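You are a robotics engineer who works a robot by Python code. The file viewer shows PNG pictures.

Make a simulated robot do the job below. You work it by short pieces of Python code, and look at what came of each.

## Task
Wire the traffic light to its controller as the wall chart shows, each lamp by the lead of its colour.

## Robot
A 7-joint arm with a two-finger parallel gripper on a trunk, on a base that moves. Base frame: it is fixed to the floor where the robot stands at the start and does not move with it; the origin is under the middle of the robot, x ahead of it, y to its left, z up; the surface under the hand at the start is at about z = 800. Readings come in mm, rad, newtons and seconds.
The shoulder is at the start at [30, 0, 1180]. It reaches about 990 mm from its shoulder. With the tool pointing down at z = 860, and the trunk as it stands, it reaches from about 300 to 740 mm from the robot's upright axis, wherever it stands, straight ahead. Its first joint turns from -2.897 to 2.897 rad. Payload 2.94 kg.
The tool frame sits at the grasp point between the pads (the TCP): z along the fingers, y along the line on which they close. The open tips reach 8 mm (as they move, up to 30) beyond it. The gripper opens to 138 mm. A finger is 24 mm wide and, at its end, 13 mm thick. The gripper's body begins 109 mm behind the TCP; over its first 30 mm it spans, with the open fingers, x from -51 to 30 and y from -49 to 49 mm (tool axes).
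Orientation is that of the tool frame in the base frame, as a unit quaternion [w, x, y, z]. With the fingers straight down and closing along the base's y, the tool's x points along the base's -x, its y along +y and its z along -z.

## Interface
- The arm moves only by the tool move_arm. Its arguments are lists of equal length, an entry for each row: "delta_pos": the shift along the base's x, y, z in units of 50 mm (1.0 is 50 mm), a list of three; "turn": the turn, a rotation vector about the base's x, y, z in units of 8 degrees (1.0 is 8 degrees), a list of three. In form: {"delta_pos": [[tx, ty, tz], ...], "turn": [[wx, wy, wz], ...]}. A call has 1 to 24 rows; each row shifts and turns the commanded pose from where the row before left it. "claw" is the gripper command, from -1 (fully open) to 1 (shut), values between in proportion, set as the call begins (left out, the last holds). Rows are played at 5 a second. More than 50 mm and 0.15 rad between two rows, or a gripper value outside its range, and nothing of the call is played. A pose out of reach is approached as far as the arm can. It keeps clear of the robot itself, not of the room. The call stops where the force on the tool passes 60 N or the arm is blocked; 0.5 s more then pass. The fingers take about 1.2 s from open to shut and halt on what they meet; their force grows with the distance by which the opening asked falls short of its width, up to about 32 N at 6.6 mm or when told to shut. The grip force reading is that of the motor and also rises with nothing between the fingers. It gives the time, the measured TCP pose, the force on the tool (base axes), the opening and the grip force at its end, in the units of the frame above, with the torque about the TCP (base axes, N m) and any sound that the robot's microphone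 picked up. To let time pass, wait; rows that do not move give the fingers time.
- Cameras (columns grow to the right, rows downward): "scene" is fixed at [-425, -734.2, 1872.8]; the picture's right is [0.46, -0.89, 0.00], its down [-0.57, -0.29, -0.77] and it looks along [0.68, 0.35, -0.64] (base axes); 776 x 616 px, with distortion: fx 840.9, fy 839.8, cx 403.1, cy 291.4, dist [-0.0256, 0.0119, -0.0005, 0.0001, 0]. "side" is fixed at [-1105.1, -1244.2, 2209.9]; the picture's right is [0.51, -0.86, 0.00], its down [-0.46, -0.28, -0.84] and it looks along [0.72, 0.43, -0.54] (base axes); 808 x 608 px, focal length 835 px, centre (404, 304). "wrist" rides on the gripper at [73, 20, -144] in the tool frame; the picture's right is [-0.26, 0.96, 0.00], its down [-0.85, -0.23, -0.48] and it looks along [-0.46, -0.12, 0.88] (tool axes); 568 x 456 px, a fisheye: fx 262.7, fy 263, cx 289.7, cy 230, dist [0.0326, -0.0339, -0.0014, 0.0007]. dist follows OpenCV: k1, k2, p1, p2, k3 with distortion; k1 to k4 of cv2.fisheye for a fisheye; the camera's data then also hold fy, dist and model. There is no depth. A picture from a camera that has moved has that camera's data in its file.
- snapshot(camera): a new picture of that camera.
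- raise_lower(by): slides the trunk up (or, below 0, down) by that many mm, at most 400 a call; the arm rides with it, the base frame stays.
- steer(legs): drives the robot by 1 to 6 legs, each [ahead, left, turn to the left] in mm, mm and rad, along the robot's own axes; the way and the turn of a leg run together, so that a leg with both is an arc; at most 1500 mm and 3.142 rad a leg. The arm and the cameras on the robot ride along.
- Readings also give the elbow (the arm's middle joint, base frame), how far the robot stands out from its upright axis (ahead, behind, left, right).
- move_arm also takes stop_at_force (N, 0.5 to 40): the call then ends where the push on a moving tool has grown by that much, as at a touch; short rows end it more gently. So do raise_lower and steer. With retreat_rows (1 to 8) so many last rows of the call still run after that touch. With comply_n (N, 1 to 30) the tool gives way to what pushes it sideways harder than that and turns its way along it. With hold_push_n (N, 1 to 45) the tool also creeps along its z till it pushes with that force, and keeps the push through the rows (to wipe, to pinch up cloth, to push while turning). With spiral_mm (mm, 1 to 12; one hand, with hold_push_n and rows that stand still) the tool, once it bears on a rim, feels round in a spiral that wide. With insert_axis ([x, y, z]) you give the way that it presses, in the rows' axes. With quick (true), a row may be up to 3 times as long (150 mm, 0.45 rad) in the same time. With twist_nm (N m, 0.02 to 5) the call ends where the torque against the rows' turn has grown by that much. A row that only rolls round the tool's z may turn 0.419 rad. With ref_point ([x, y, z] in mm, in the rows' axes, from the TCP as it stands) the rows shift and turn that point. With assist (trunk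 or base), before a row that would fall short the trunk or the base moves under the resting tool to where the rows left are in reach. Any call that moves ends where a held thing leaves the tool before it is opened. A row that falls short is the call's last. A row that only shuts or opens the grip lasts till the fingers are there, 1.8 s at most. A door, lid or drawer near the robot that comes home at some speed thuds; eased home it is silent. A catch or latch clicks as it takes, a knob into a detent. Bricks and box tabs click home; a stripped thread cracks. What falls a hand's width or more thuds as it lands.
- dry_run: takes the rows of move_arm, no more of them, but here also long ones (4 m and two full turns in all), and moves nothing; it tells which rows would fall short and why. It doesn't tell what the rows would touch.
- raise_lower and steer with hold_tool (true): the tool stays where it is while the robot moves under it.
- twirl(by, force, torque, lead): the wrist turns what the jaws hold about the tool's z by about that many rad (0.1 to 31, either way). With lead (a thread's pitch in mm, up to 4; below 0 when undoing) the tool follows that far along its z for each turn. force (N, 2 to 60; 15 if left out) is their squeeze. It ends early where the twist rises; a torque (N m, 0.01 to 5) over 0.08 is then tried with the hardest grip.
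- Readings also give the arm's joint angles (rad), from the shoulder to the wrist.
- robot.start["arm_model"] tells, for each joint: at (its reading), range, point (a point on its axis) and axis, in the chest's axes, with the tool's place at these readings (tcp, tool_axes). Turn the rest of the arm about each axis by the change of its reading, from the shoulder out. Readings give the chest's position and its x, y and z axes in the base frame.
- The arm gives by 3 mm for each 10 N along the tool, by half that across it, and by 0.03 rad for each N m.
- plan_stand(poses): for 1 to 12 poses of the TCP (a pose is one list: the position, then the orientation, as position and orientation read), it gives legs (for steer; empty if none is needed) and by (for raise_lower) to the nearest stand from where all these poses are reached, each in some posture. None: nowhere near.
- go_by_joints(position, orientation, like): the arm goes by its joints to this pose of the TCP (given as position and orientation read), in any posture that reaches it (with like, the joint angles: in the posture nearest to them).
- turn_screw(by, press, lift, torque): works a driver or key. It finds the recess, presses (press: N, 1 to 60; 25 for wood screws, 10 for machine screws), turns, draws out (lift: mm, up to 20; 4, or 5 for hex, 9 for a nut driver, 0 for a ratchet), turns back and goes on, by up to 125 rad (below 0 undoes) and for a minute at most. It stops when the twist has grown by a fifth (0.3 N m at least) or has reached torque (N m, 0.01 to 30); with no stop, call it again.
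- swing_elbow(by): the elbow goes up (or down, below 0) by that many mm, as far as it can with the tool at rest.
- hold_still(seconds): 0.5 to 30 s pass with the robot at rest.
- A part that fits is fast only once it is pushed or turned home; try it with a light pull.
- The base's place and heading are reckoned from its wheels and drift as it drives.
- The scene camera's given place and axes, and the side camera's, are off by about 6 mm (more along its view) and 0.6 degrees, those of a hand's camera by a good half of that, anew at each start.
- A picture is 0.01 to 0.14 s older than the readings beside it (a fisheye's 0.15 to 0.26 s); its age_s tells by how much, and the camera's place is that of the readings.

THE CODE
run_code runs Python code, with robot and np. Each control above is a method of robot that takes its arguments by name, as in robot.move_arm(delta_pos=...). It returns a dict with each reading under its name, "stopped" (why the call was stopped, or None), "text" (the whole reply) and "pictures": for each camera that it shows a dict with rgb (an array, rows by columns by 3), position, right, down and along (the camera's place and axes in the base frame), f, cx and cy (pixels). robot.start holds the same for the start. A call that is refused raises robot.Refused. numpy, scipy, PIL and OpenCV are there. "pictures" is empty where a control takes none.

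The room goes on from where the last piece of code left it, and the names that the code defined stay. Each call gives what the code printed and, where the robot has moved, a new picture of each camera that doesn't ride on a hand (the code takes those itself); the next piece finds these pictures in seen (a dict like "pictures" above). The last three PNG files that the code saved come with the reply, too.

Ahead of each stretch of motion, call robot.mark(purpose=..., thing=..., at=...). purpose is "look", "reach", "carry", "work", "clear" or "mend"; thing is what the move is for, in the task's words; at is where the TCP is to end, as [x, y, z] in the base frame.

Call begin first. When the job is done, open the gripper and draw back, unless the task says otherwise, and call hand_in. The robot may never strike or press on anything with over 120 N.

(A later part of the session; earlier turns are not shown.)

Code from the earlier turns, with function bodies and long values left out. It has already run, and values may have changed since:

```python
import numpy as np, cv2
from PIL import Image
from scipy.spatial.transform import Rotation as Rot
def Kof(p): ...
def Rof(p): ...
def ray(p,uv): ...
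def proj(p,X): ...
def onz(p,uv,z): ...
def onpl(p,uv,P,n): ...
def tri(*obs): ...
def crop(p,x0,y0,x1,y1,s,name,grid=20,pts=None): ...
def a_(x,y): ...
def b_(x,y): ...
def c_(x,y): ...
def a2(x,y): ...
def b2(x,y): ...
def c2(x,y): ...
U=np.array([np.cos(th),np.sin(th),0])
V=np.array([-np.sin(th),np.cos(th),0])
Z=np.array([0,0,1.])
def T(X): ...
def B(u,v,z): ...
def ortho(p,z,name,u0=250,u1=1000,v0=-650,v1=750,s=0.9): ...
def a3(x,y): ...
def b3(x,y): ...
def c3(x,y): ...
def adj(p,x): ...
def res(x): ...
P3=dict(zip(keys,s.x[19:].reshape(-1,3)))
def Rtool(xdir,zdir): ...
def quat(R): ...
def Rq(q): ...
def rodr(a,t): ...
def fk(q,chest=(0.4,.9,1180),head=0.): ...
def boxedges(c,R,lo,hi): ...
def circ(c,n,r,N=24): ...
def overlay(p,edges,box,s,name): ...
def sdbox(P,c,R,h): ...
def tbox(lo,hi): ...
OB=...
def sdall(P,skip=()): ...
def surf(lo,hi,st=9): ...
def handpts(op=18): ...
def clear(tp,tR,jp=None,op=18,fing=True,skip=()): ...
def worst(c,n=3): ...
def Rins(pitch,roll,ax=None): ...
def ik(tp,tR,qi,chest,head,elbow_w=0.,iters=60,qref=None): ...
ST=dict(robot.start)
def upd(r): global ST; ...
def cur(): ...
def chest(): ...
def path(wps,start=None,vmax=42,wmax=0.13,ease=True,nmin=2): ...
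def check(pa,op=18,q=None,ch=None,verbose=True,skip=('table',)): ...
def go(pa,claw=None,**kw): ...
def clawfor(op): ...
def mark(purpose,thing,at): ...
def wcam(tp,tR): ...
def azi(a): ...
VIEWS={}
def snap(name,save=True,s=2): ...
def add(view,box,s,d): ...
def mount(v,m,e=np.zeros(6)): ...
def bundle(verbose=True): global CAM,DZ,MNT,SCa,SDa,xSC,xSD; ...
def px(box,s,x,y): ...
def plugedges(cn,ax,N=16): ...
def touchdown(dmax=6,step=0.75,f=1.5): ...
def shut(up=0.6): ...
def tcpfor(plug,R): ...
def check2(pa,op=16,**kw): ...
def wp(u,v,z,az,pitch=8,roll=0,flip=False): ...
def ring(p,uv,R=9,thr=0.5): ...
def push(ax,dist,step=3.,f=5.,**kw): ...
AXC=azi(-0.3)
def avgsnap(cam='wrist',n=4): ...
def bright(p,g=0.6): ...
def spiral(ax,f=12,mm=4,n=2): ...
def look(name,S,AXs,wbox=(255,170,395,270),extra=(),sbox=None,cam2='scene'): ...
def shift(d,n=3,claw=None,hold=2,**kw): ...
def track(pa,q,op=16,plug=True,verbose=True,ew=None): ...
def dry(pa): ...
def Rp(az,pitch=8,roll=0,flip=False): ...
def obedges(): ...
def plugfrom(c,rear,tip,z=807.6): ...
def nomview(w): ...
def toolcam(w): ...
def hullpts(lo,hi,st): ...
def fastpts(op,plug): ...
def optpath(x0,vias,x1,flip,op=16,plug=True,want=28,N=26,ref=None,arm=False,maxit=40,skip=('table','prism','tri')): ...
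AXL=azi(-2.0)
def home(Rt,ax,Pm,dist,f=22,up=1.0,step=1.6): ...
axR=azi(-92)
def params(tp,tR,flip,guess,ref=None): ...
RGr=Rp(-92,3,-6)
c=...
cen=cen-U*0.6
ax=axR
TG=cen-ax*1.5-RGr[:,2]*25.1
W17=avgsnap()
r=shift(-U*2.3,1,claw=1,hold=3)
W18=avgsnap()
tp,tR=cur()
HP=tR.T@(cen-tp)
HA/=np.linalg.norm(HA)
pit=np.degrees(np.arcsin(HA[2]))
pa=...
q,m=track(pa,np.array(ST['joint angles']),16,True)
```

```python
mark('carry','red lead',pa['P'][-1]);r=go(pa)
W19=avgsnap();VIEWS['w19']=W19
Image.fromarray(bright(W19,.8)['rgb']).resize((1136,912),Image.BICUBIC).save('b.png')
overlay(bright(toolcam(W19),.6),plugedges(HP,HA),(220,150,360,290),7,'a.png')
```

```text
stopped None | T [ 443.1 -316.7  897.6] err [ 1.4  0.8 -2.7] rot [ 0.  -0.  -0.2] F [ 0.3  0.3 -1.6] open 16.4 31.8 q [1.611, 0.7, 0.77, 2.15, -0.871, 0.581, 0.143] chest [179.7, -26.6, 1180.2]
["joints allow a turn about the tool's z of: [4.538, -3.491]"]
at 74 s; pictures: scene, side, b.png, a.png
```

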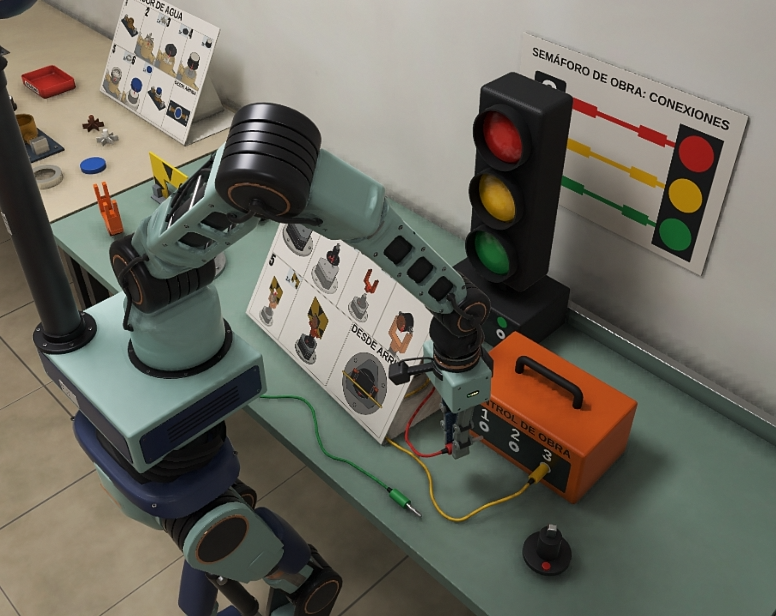

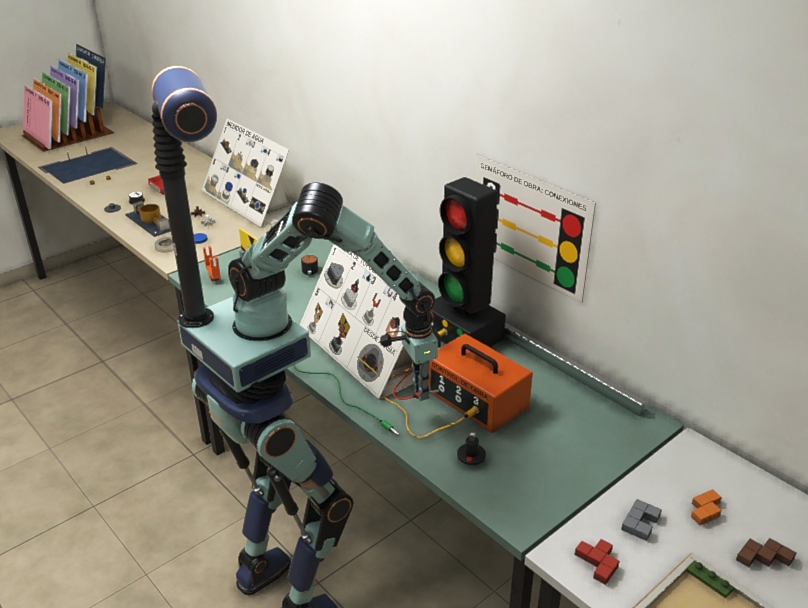

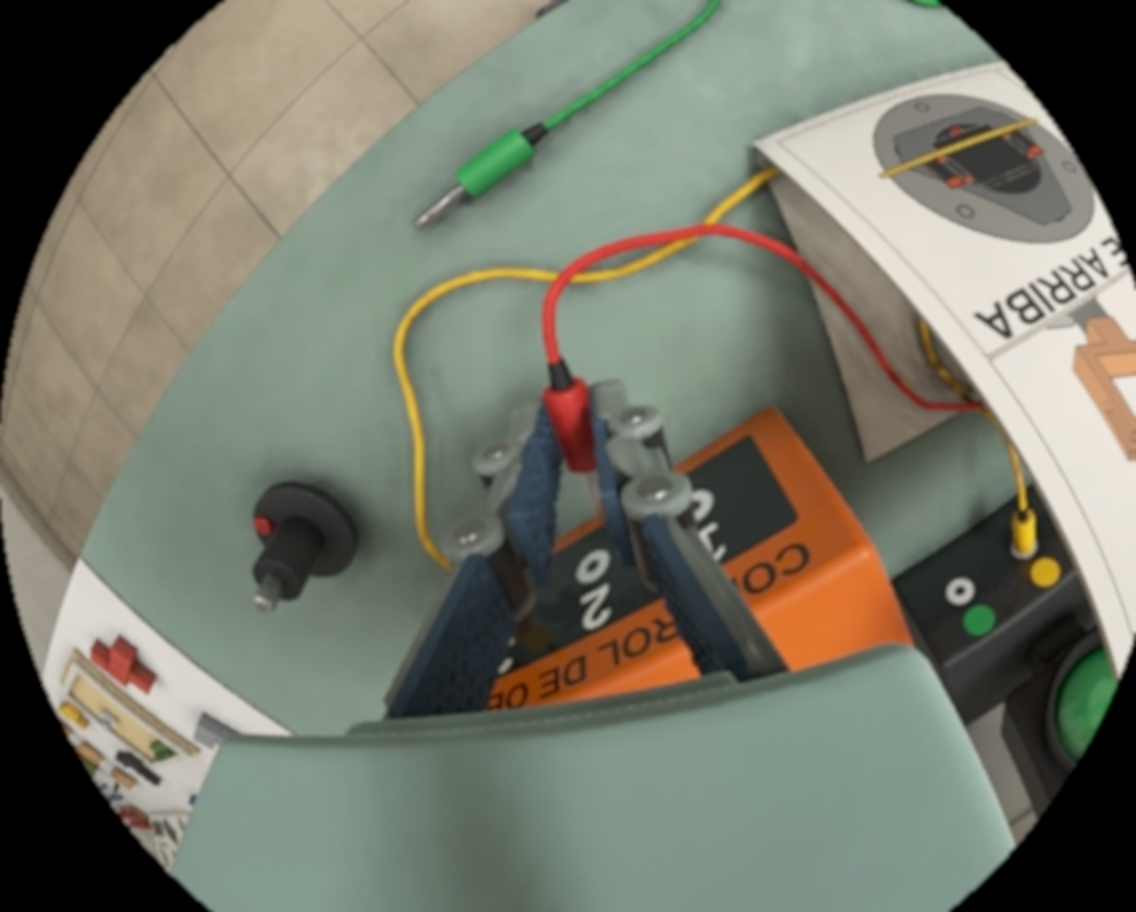

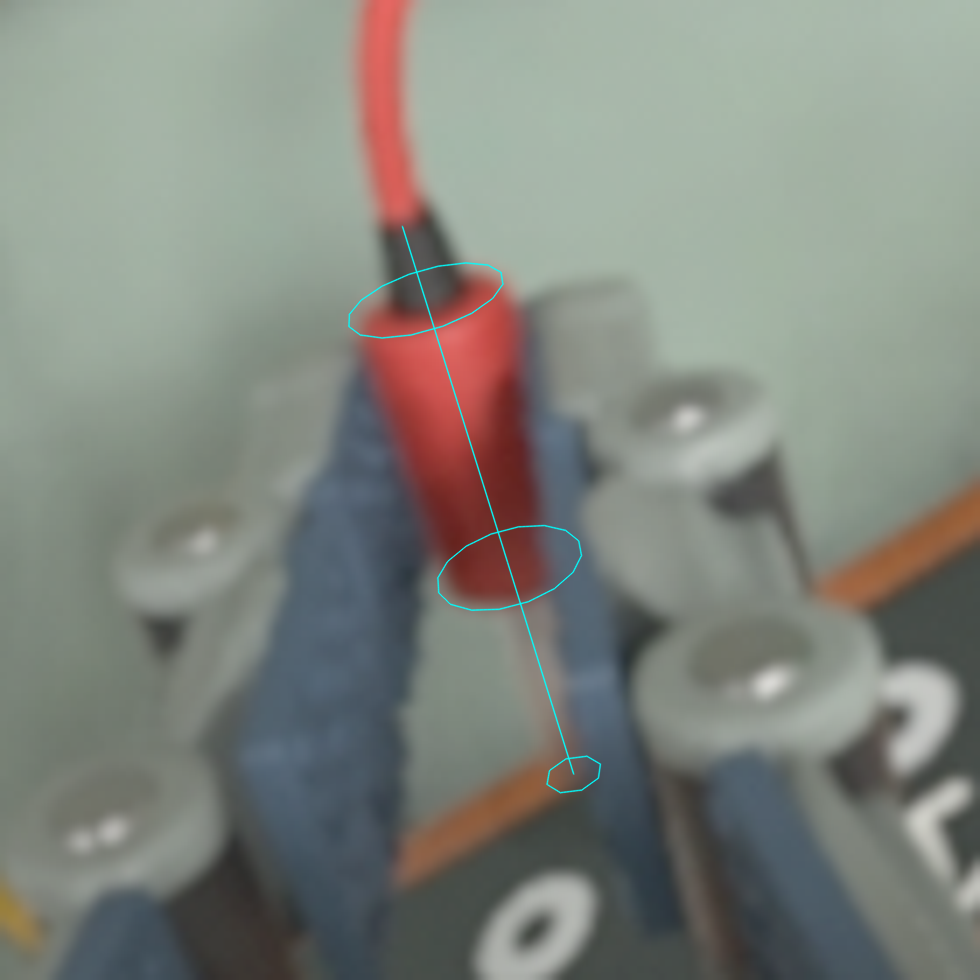

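```python
def best(w):
    a,Ra=cur();b,Rb=nomview(w);return (a+b)/2,Rot.from_matrix([Ra,Rb]).mean().as_matrix()
print(T(cur()[0]),T(nomview(W19)[0]))
S2=P3['s2'].copy();S2[2]=844.8
RI=Rins(pit+0.7,0,AXC)
pa=path([wp(456,-352,855,-7,3),(tcpfor(S2-AXC*(45+12),RI),RI)],start=best(W19),vmax=26)
q,m=track(pa,np.array(ST['joint angles']),16,True,verbose=1);print(m)
mark('carry','red lead',pa['P'][-1]);r=go(pa)
c,sc=look('w20',P3['s2'],AXC,wbox=(255,180,395,310),extra=(P3['s1'],))
print(T(nomview(VIEWS['w20'])[0]))
```

```text
[ 443.1 -316.7  897.6] [ 442.5 -317.6  899.1]
5 [ 468. -368.  870.] [('plug-ctl', 13), ('fing-yplugC', 29), ('plug-yplugC', 43)] q [ 1.62  0.91  0.81  1.93 -0.96  0.7  -0.26] 
13.432143847346936
stopped None | T [ 466.3 -367.   869.8] err [-1.7  0.7 -0.3] rot [-0.1  0.2  0.4] F [-0.3 -0.6 -0.6] open 16.4 31.9 q [1.618, 0.904, 0.81, 1.939, -0.962, 0.696, -0.26] chest [179.6, -26.7, 1180.2]
["joints allow a turn about the tool's z of: [4.887, -2.967]"]
tip [ 512.8 -367.   845. ] axis [100.    0.2   1. ] socket [ 526.6 -368.1  841.1]
[ 466.6 -366.3  869.9]
at 75 s; pictures: scene, side, b.png, a.png
```

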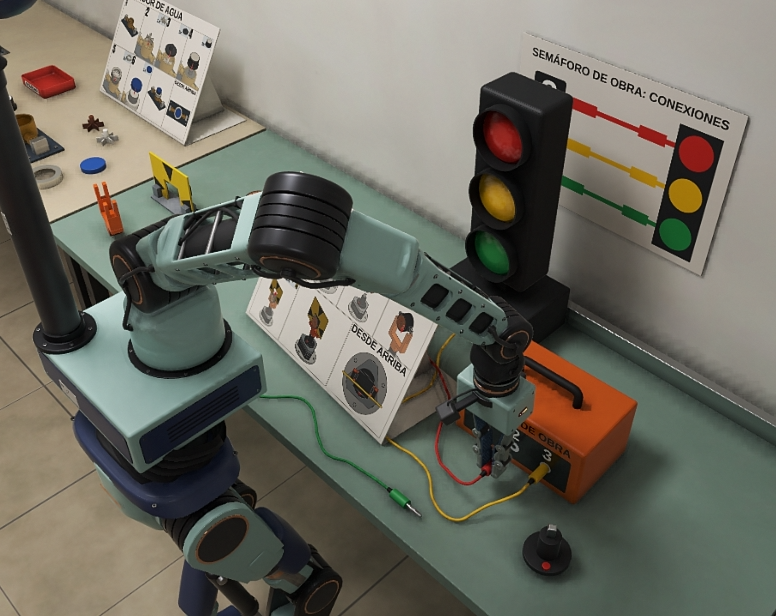

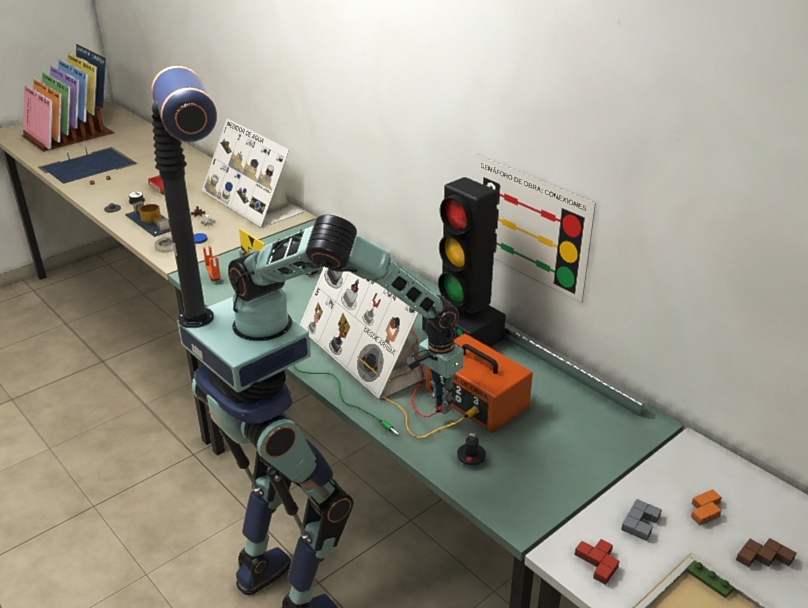

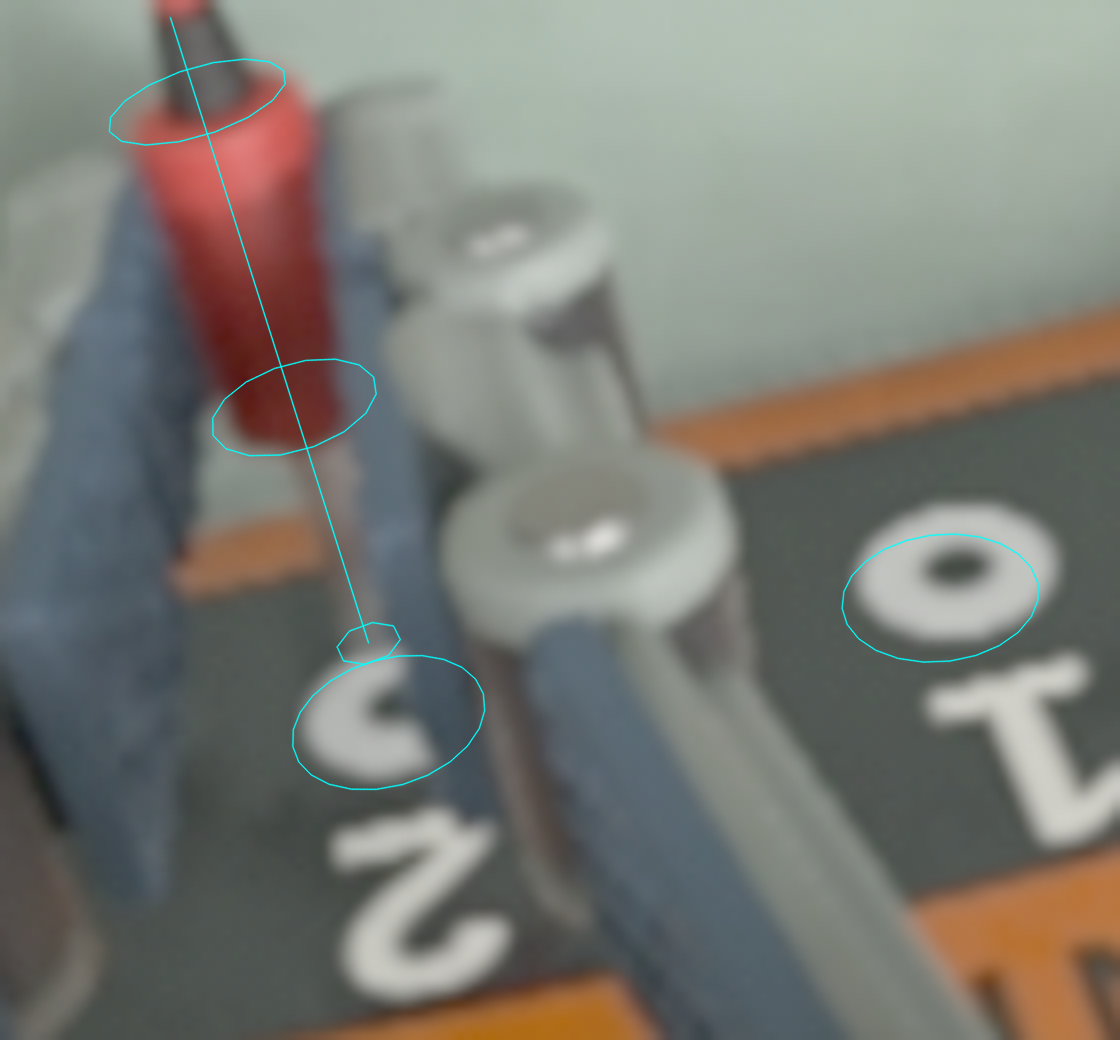

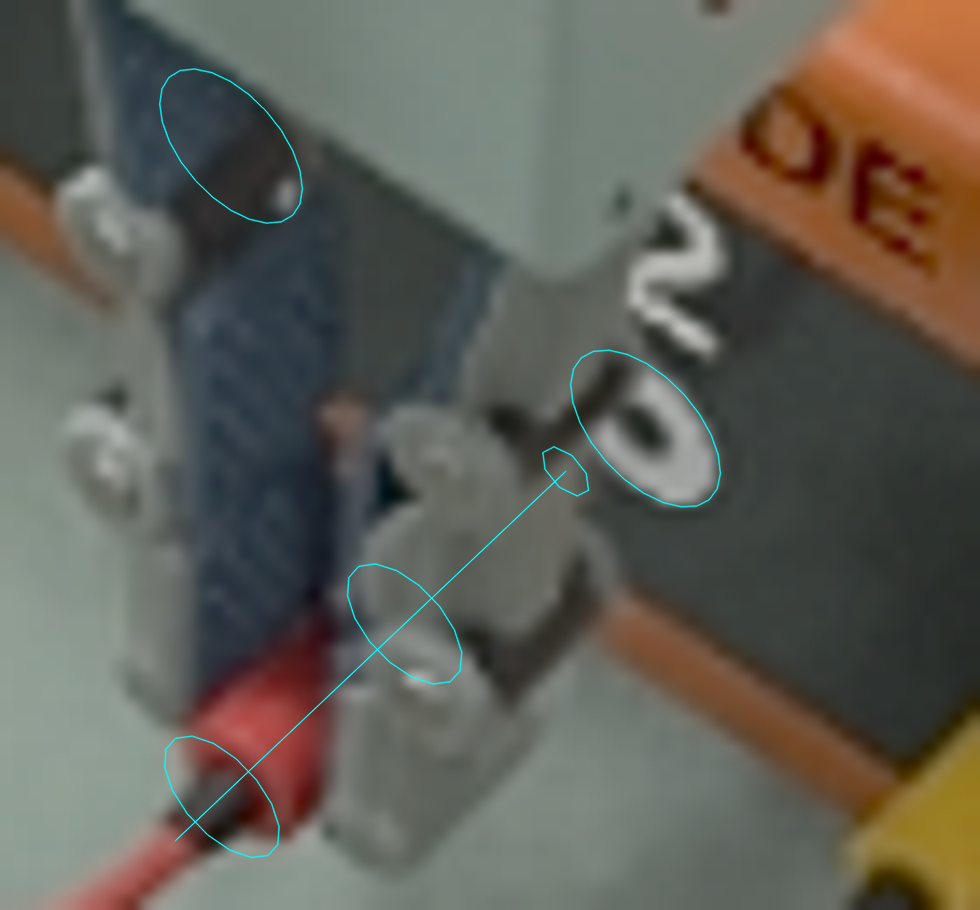

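```python
W20=VIEWS['w20'];c=mount(W20,MNT)
ks=['s1','s2','sG','dotG','dotY','gbody','gtip','card_bl_R','foot_BR']
crop(bright(W20,.8),230,20,560,300,4,'a.png',pts=proj(c,[P3[k] for k in ks]))
crop(bright(W19,.8),190,40,550,330,4,'b.png',pts=proj(mount(W19,MNT),[P3[k] for k in ks]))
for k in ('w6','w8','w19','w20'):
    v=VIEWS[k];print(k,T(v['tcp'][0]),T(nomview(v)[0]))
print(T(fk(np.array(ST['joint angles']),*chest())[0]))
```

```text
w6 [ 466.7 -427.8  863. ] [ 465.7 -427.3  862.9]
w8 [ 498.4 -428.2  868.9] [ 497.5 -428.4  869.3]
w19 [ 443.1 -316.7  897.6] [ 442.5 -317.6  899.1]
w20 [ 466.3 -367.   869.8] [ 466.6 -366.3  869.9]
[ 467.2 -367.5  871. ]
at 75 s; pictures: a.png, b.png
```

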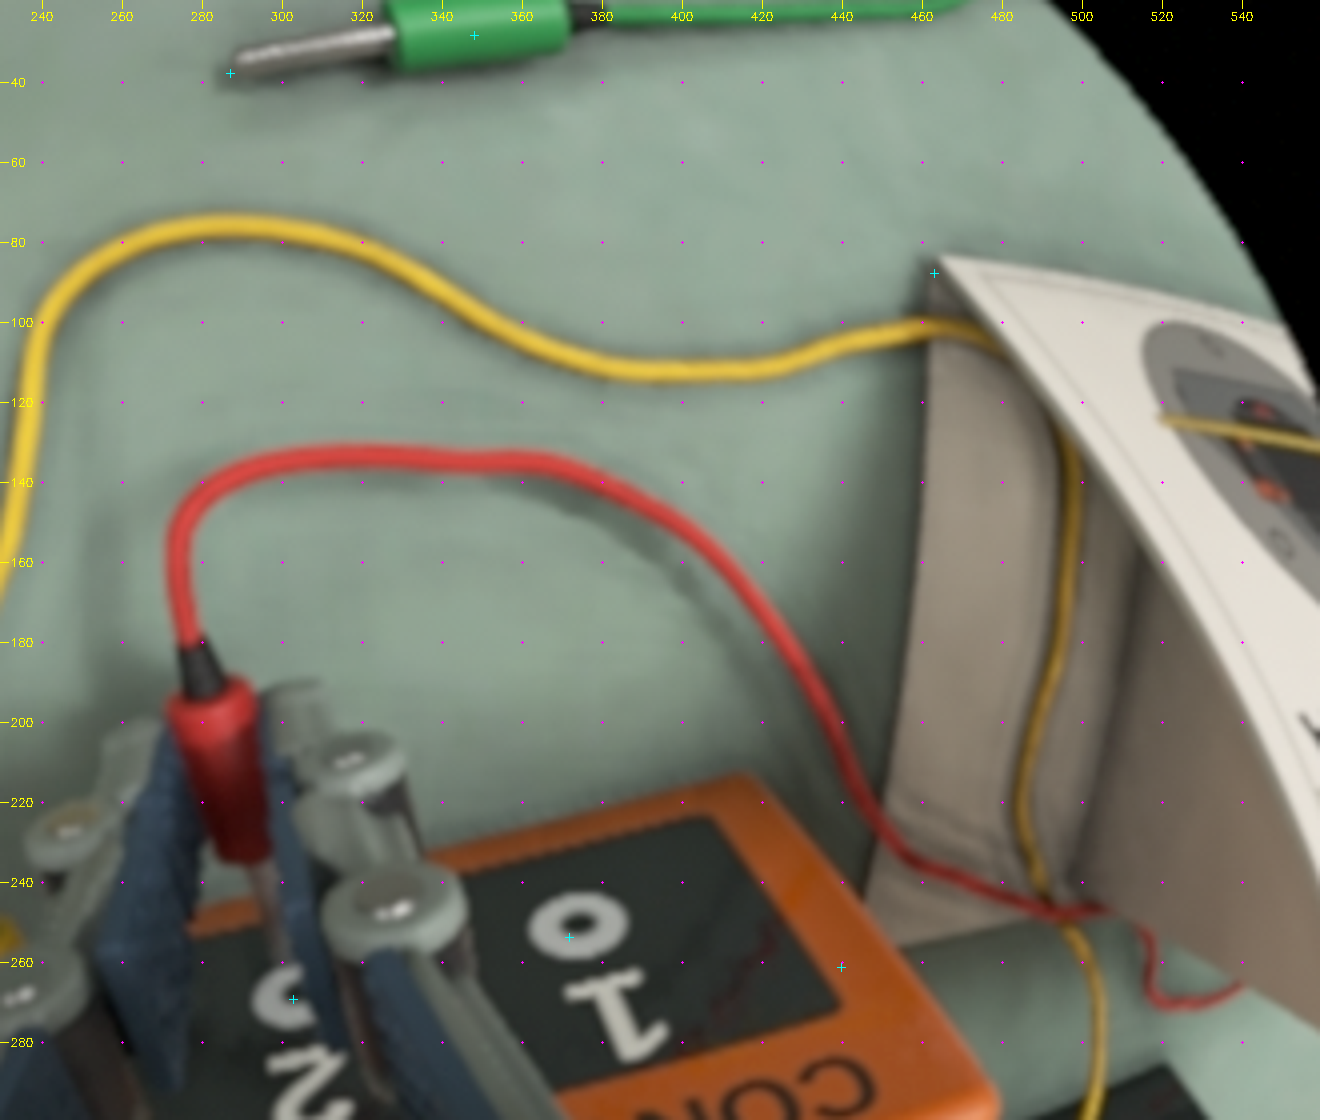

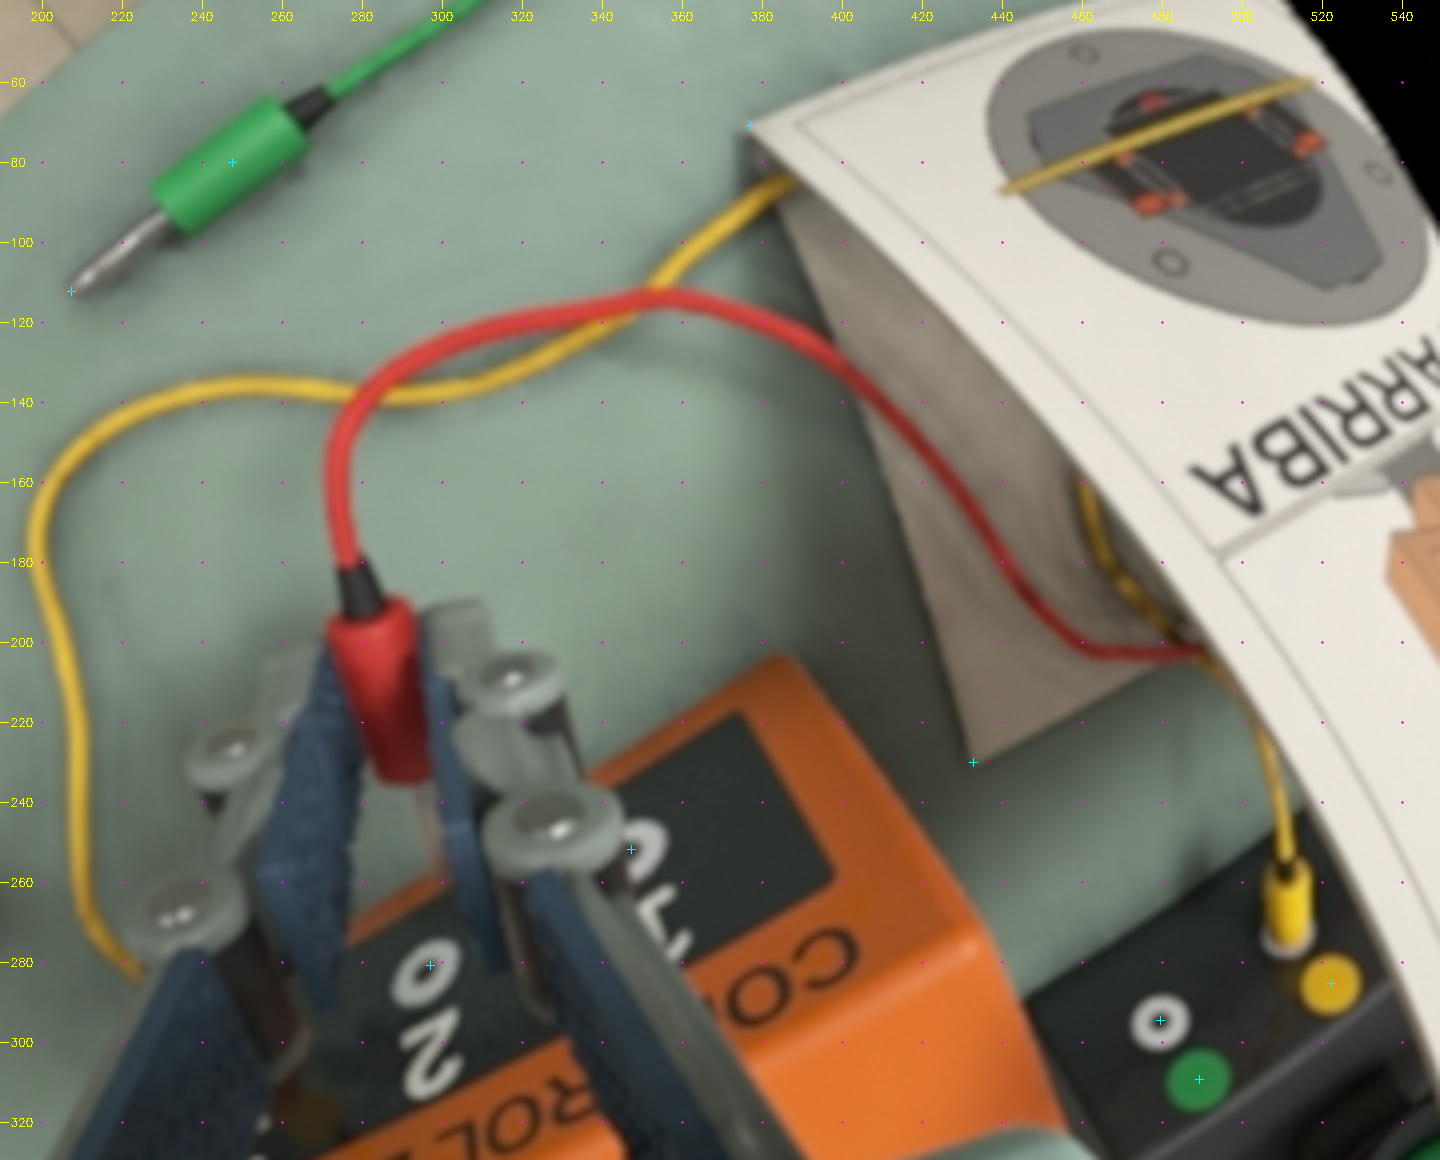

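```python
tp,tR=cur();mark('work','red lead',tp+AXC*41)
d0=(AXC*6-Z*0.7-V*0.4)/50;d=AXC*2.5/50
r=upd(robot.move_arm(delta_pos=[(d0/2).tolist()]*2+[d.tolist()]*9,turn=[[0,0,0]]*11,stop_at_force=6))
tp,tR=cur();print(r['stopped'],T(tp+tR@(HP+45*HA)),T(r['force']),r['torque'])
```

```text
None [ 538.9 -368.3  843.9] [-2.9  0.7 -2.5] [0.05, 0.21, -0.03]
at 78 s; pictures: scene, side
```

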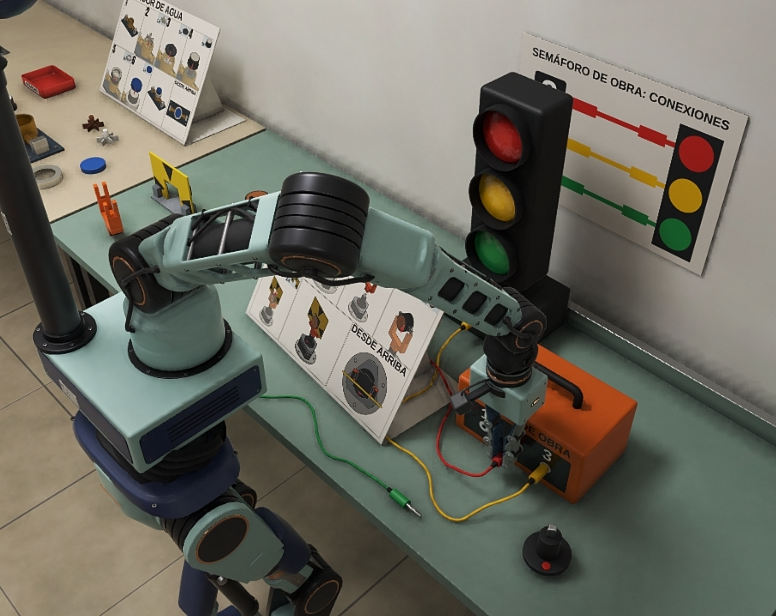

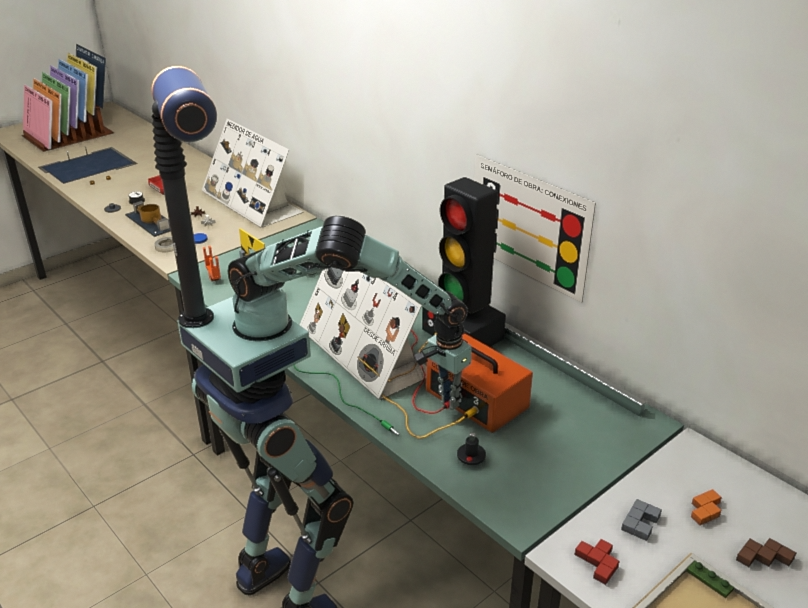

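```python
tp,tR=cur()
r=home(tR,(AXC-Z*0.03)/np.linalg.norm(AXC-Z*.03),tp+tR@(HP+HA*32),27,f=20,up=1.0,step=2.0)
```

```text
stopped in row 14: the force on the tool changed by as much as was asked; the commanded pose now lies on the row's line, as far along as the tool got | tip [ 553.2 -367.9  843.1] axis [100.   -0.2   0.5] F [-4.4 -0.3 -0.1] Tq [0.09, 0.23, 0.05] ['heard: snap']
at 81 s; pictures: scene, side
```

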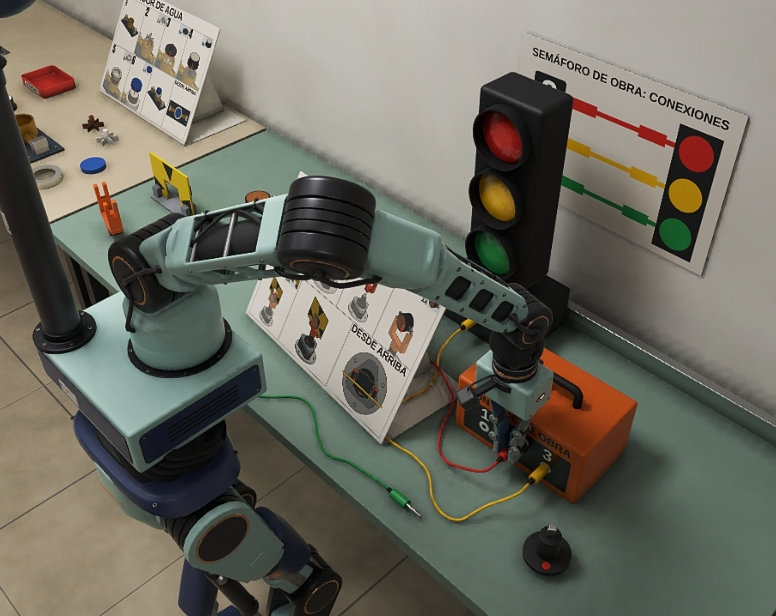

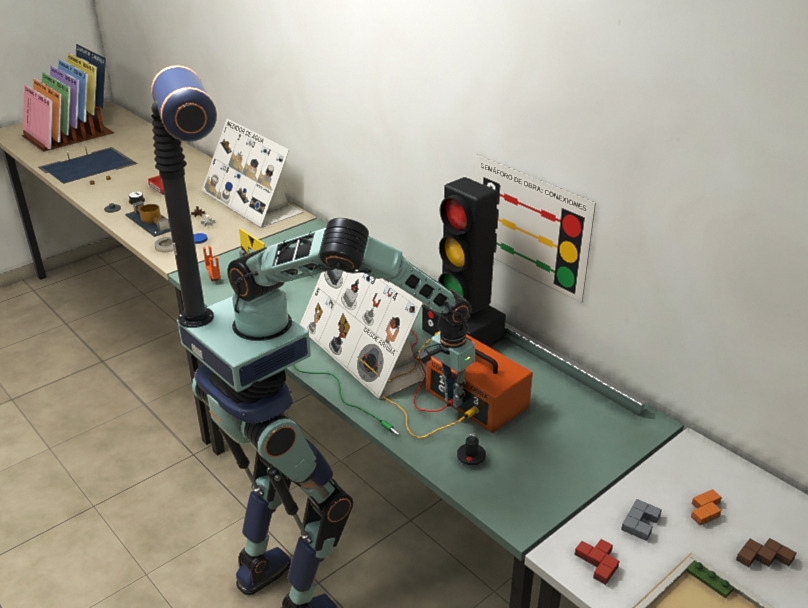

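```python
mark('work','red lead',cur()[0]-AXC*1)
r=shift(-AXC*5.5,2)
held=T(r['force'])[0]>2.5
if held:
    tp,tR=cur();mark('clear','red lead',tp-tR[:,2]*60)
    r=shift(AXC*2,1,claw=clawfor(34),hold=2)
    OB['rplugC']=tbox((478,-377,833),(528,-359,852))
    tp,tR=cur()
    pa=path([(tp-tR[:,2]*55-U*10,tR),(B(505,-330,1040),Rp(8,3)),(B(570,-200,1140),Rp(28,0)),(B(640,-50,1140),Rp(50,-4)),(B(695,50,1090),Rp(66,-8))])
    q,m=track(pa,np.array(ST['joint angles']),34,False);print(m,len(pa['dp']));dry(pa)
```

```text
None | tcp [ 505.6 -368.4  868.1] tip [ 552.5 -368.5  844. ] F [ 4.5 -1.2 -4.6] ['mean force: [4.0, -1.91, -4.0]'] open 15.9
None | tcp [ 505.5 -368.8  868.3] tip [ 552.3 -369.   844.2] F [-0.2  0.   0. ] ['mean force: [0.12, -0.33, 0.17]'] open 33.6
0 [ 505. -369.  868.] [('fing-ctl', 7), ('fing-rplugC', 7), ('fing-yplugC', 19)] q [ 1.54  0.95  0.81  1.86 -0.95  0.72 -0.23] 
1 [ 498. -369.  890.] [('fing-rplugC', 11), ('fing-ctl', 15), ('fing-yplugC', 21)] q [ 1.58  0.9   0.85  1.88 -0.91  0.75 -0.26] 
2 [ 491. -369.  930.] [('fing-ctl', 23), ('fing-rplugC', 49), ('fing-yplugC', 52)] q [ 1.64  0.84  0.93  1.89 -0.85  0.81 -0.32] 
3 [ 494. -361.  971.] [('fing-ctl', 36), ('fing-handle', 87), ('fing-rplugC', 90)] q [ 1.68  0.77  1.01  1.89 -0.78  0.9  -0.39] 
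4 [ 499. -345. 1011.] [('fing-ctl', 71), ('fing-handle', 86), ('fing-card', 96)] q [ 1.72  0.71  1.1   1.89 -0.71  0.97 -0.44] 
5 [ 506. -327. 1045.] [('fing-card', 80), ('fing-handle', 95), ('fing-ctl', 103)] q [ 1.74  0.65  1.17  1.89 -0.66  1.03 -0.48] 
6 [ 517. -304. 1076.] [('fing-card', 63), ('fing-handle', 110), ('body-card', 133)] q [ 1.75  0.6   1.25  1.88 -0.62  1.1  -0.53] 
7 [ 533. -273. 1106.] [('fing-card', 40), ('fing-gusset', 126), ('fing-handle', 130)] q [ 1.73  0.56  1.33  1.87 -0.57  1.17 -0.56] 
8 [ 550. -239. 1129.] [('fing-card', 38), ('fing-gusset', 123), ('body-visor', 145)] q [ 1.69  0.52  1.38  1.85 -0.54  1.22 -0.57] 
9 [ 568. -205. 1140.] [('fing-card', 48), ('body-visor', 117), ('fing-gusset', 121)] q [ 1.62  0.51  1.41  1.84 -0.53  1.25 -0.56] 
10 [ 584. -170. 1140.] [('fing-card', 48), ('body-visor', 95), ('fing-visor', 115)] q [ 1.52  0.5   1.42  1.85 -0.54  1.27 -0.55] 
11 [ 602. -132. 1140.] [('fing-card', 49), ('body-visor', 77), ('fing-visor', 94)] q [ 1.4   0.51  1.41  1.84 -0.55  1.28 -0.53] 
12 [ 619.  -93. 1140.] [('fing-card', 50), ('body-visor', 58), ('fing-visor', 74)] q [ 1.26  0.53  1.39  1.82 -0.57  1.31 -0.51] 
13 [ 637.  -56. 1140.] [('body-visor', 51), ('fing-card', 54), ('fing-visor', 56)] q [ 1.12  0.55  1.36  1.78 -0.6   1.34 -0.5 ] 
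14 [ 655.  -21. 1135.] [('fing-card', 56), ('body-visor', 59), ('fing-visor', 61)] q [ 0.96  0.6   1.31  1.73 -0.64  1.37 -0.48] 
15 [ 673.   12. 1118.] [('fing-card', 54), ('body-visor', 65), ('body-col', 72)] q [ 0.81  0.65  1.26  1.69 -0.7   1.39 -0.47] 
16 [ 688.   37. 1099.] [('fing-card', 58), ('body-col', 84), ('body-visor', 85)] q [ 0.69  0.71  1.22  1.65 -0.76  1.39 -0.47] 
17 [ 695.   50. 1090.] [('fing-card', 62), ('body-col', 95), ('body-visor', 99)] q [ 0.63  0.74  1.2   1.63 -0.78  1.4  -0.47] 
11.132402928834487 17
every row is in reach
at 83 s; pictures: scene, side
```

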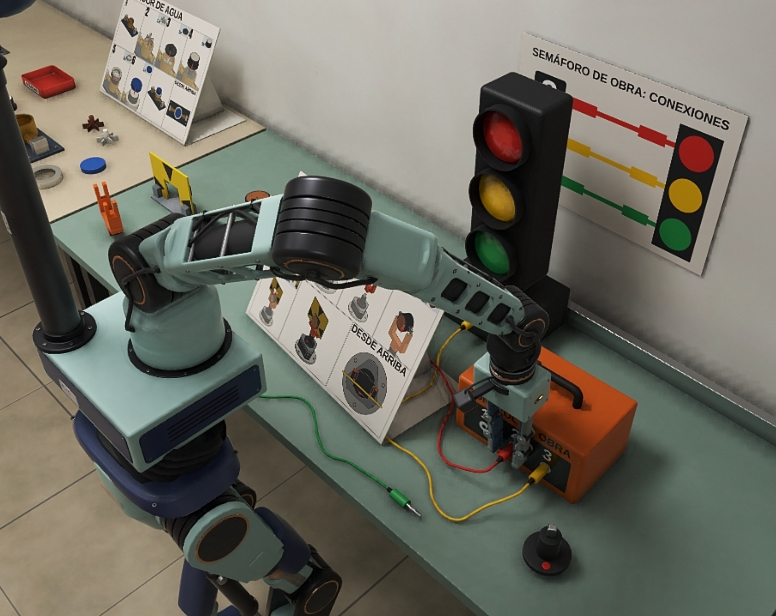

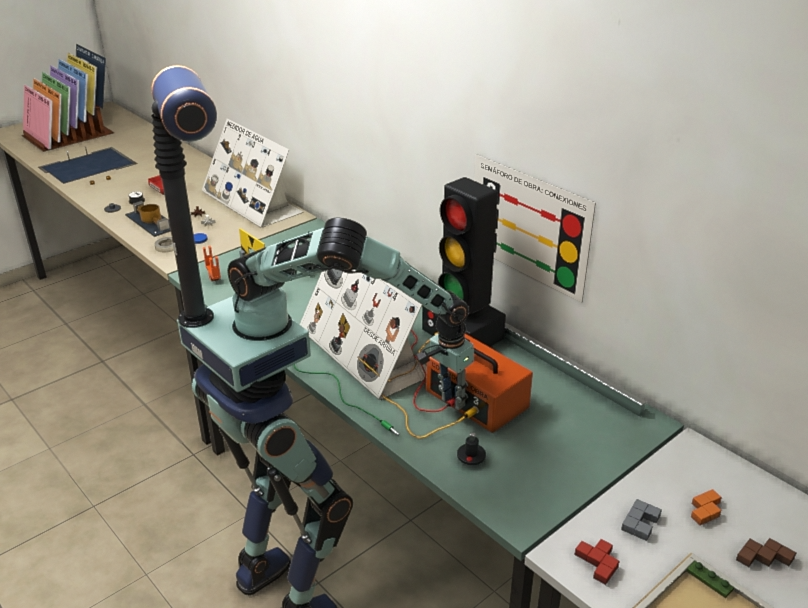

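```python
mark('reach','red lead',pa['P'][-1]);r=go(pa)
W21=avgsnap();VIEWS['w21']=W21
Image.fromarray(bright(W21,.8)['rgb']).resize((1136,912),Image.BICUBIC).save('b.png')
```

```text
stopped None | T [ 696.    49.2 1089.9] err [ 1.  -0.8 -0.1] rot [-0.1  0.2 -0. ] F [-0.7  0.5  0.2] open 33.6 0.1 q [0.632, 0.744, 1.197, 1.632, -0.785, 1.403, -0.469] chest [178.1, -26.1, 1180.3]
["joints allow a turn about the tool's z of: [3.84, -2.793]"]
at 87 s; pictures: scene, side, b.png
```

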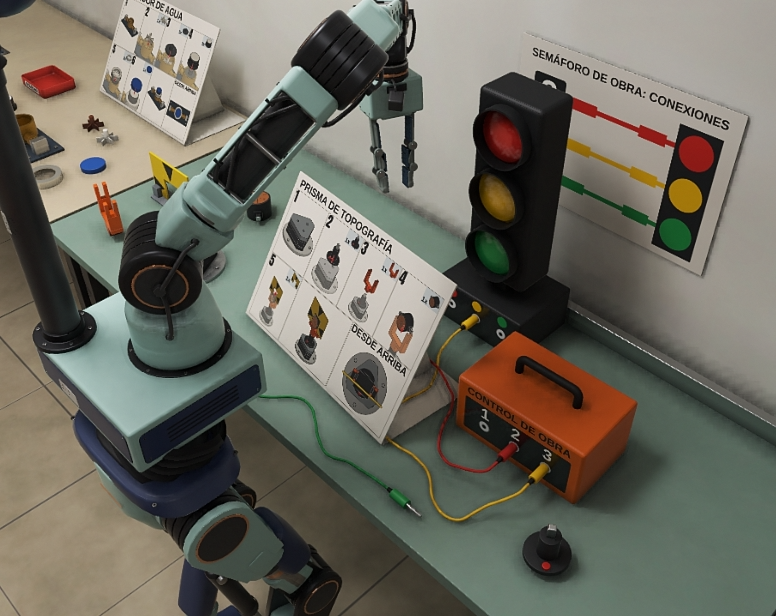

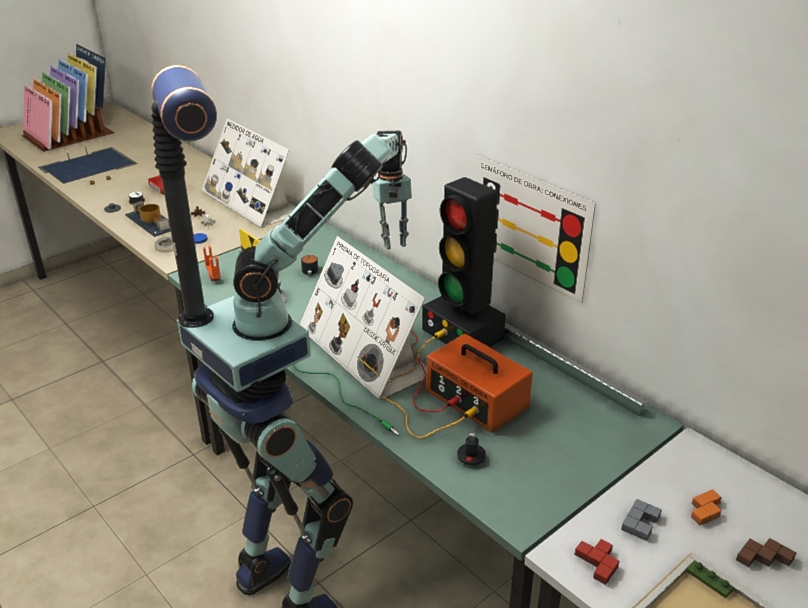

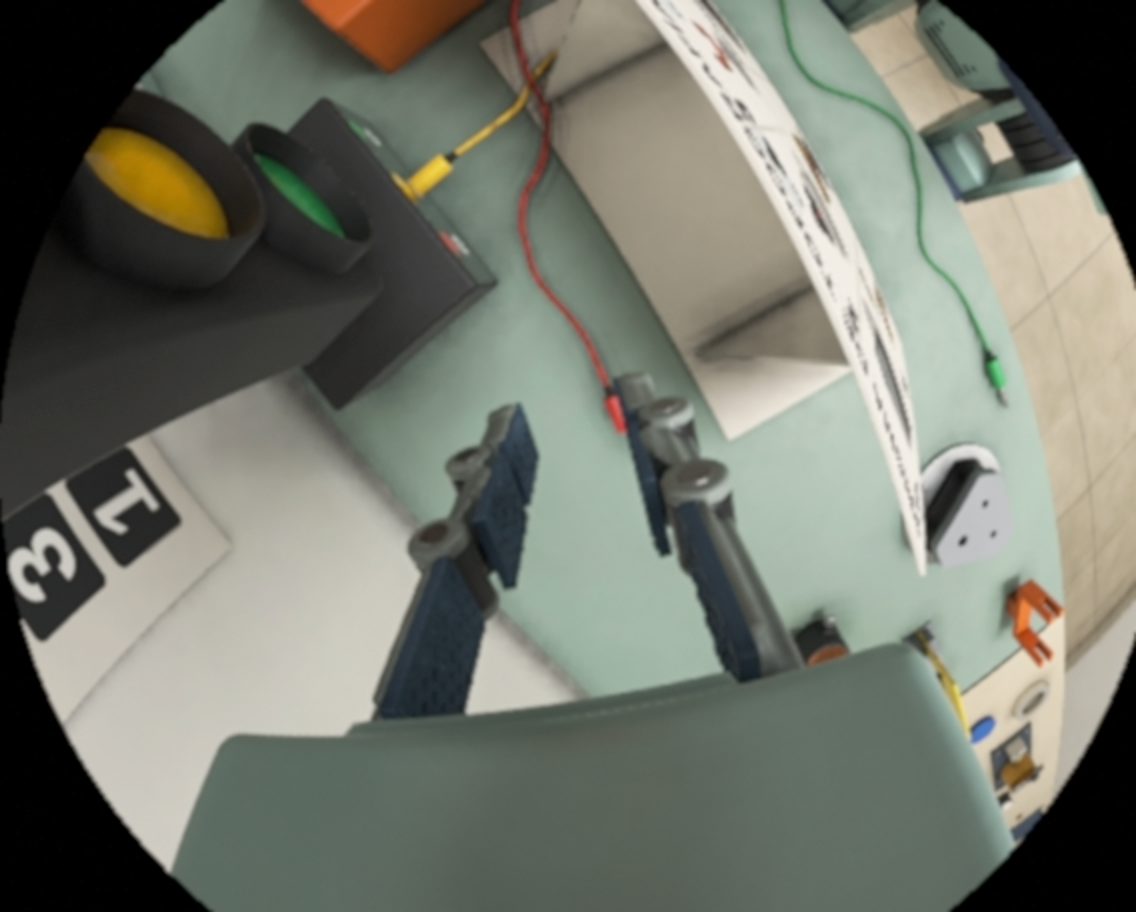

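```python
c=mount(W21,MNT)
crop(bright(W21,.8),190,50,350,230,7,'a.png',pts=proj(c,[P3[k] for k in('sR','sY','sG','dotR','base_bot_FL','base_top_FL')]))
a=onz(c,(305.5,197.5),807.6);b=onz(c,(312,214),807.6);print(T(a),T(b));ax=(b-a)/np.linalg.norm(b-a);cen=a+ax*16;azp=np.degrees(np.arctan2(ax@V,ax@U));print(azp)
SRt=B(722.3,-73.2,843.6)
qn=np.array(ST['joint angles']);tp,tR=cur()
for pitch in (-12,-16,-20,-24):
    RG=Rp(azp,pitch);zg=29.5-(8-12*np.sin(np.radians(-pitch)))/np.cos(np.radians(pitch));TG=cen-RG[:,2]*zg
    pa=path([(TG,RG)]);qg,m=track(pa,qn,30,False,verbose=False);print('pitch',pitch,'zg',round(zg,1),'pick',round(m),np.array2string(qg,precision=2))
    for roll in (35,40,45,50,55):
        R=Rp(-2,pitch,roll);out=[];q=qg
        pb=path([(SRt-AXL*60-R[:,2]*zg,R)],start=(TG,RG));q,_=track(pb,q,16,False,verbose=False)
        for b_ in (60,17):
            p_=SRt-AXL*b_-R[:,2]*zg;q,jp,e=ik(p_,R,q,*chest(),0,20);out.append(worst(clear(p_,R,jp,16),3))
        print('  ',roll,out,np.array2string(q,precision=2))
```

```text
[710.2 101.6 807.6] [719.5 131.9 807.6]
72.89276573449655
pitch -12 zg 23.9 pick 35 [ 0.24  1.19  0.86  1.56 -1.14  1.13 -0.26]
   35 [[('fing-table', 25), ('fing-yplugL', 29), ('fing-base', 32)], [('fing-base', -6), ('fing-table', 25), ('fing-col', 28)]] [ 0.18  1.11  0.51  1.45 -1.05  1.33  0.86]
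   40 [[('fing-table', 24), ('fing-yplugL', 30), ('fing-cardfoot', 32)], [('fing-base', -7), ('fing-table', 24), ('fing-col', 30)]] [ 0.12  1.14  0.48  1.42 -1.07  1.38  0.91]
   45 [[('fing-table', 23), ('cam-gusset', 31), ('fing-cardfoot', 31)], [('fing-base', -7), ('fing-table', 23), ('fing-yplugL', 31)]] [ 0.06  1.17  0.45  1.38 -1.09  1.44  0.95]
   50 [[('fing-table', 22), ('cam-gusset', 25), ('fing-cardfoot', 30)], [('fing-base', -7), ('fing-table', 22), ('fing-yplugL', 32)]] [ 0.01  1.22  0.41  1.34 -1.11  1.5   0.98]
   55 [[('cam-gusset', 20), ('fing-table', 21), ('fing-cardfoot', 30)], [('fing-base', -7), ('fing-table', 21), ('fing-yplugL', 33)]] [-0.04  1.26  0.38  1.29 -1.13  1.55  1.01]
pitch -16 zg 24.6 pick 35 [ 0.19  1.2   0.84  1.51 -1.14  1.2  -0.26]
   35 [[('fing-table', 25), ('fing-base', 27), ('fing-yplugL', 29)], [('fing-base', -8), ('fing-col', 23), ('fing-table', 25)]] [ 0.17  1.15  0.51  1.35 -1.    1.41  0.8 ]
   40 [[('fing-table', 24), ('fing-base', 28), ('fing-yplugL', 30)], [('fing-base', -8), ('fing-table', 24), ('fing-col', 25)]] [ 0.11  1.18  0.48  1.32 -1.03  1.46  0.85]
   45 [[('fing-table', 23), ('fing-base', 27), ('fing-yplugL', 31)], [('fing-base', -10), ('fing-table', 23), ('fing-col', 27)]] [ 0.06  1.22  0.45  1.28 -1.05  1.51  0.89]
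   50 [[('fing-table', 22), ('fing-base', 27), ('fing-cardfoot', 31)], [('fing-base', -10), ('fing-table', 22), ('fing-col', 29)]] [ 0.    1.26  0.41  1.24 -1.07  1.56  0.92]
   55 [[('fing-table', 21), ('fing-base', 27), ('fing-cardfoot', 30)], [('fing-base', -8), ('fing-table', 21), ('fing-col', 31)]] [-0.05  1.31  0.38  1.19 -1.09  1.62  0.95]
pitch -20 zg 25.4 pick 35 [ 0.13  1.23  0.82  1.45 -1.14  1.27 -0.26]
   35 [[('fing-base', 22), ('fing-table', 25), ('fing-yplugL', 29)], [('fing-base', -11), ('fing-col', 18), ('fing-table', 25)]] [ 0.16  1.2   0.51  1.24 -0.96  1.49  0.75]
   40 [[('fing-base', 23), ('fing-table', 24), ('fing-yplugL', 30)], [('fing-base', -11), ('fing-col', 21), ('fing-table', 24)]] [ 0.1   1.23  0.48  1.21 -0.99  1.53  0.79]
   45 [[('fing-base', 22), ('fing-table', 23), ('fing-yplugL', 31)], [('fing-base', -11), ('fing-table', 23), ('fing-col', 24)]] [ 0.05  1.27  0.44  1.17 -1.01  1.58  0.83]
   50 [[('fing-table', 22), ('fing-base', 22), ('fing-cardfoot', 32)], [('fing-base', -12), ('fing-table', 22), ('fing-col', 26)]] [-0.    1.31  0.41  1.13 -1.03  1.63  0.87]
   55 [[('fing-table', 21), ('fing-base', 22), ('fing-cardfoot', 31)], [('fing-base', -11), ('fing-table', 21), ('fing-col', 28)]] [-0.05  1.35  0.38  1.07 -1.05  1.68  0.9 ]
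pitch -24 zg 26.1 pick 36 [ 0.08  1.25  0.8   1.38 -1.14  1.34 -0.26]
   35 [[('fing-base', 17), ('fing-table', 25), ('fing-yplugL', 29)], [('fing-base', -13), ('fing-col', 14), ('body-col', 23)]] [ 0.14  1.26  0.51  1.13 -0.93  1.57  0.7 ]
   40 [[('fing-base', 18), ('fing-table', 24), ('fing-yplugL', 30)], [('fing-base', -13), ('fing-col', 17), ('fing-table', 24)]] [ 0.09  1.29  0.48  1.1  -0.95  1.61  0.74]
   45 [[('fing-base', 17), ('fing-table', 23), ('fing-yplugL', 31)], [('fing-base', -13), ('fing-col', 20), ('fing-table', 23)]] [ 0.04  1.32  0.44  1.05 -0.97  1.66  0.78]
   50 [[('fing-base', 17), ('fing-table', 22), ('fing-yplugL', 32)], [('fing-base', -13), ('fing-table', 22), ('fing-col', 22)]] [-0.01  1.36  0.41  1.01 -1.    1.71  0.81]
   55 [[('fing-base', 18), ('fing-table', 21), ('fing-cardfoot', 32)], [('fing-base', -13), ('fing-table', 21), ('fing-col', 24)]] [-0.06  1.41  0.37  0.95 -1.02  1.76  0.84]
at 87 s; pictures: a.png
```

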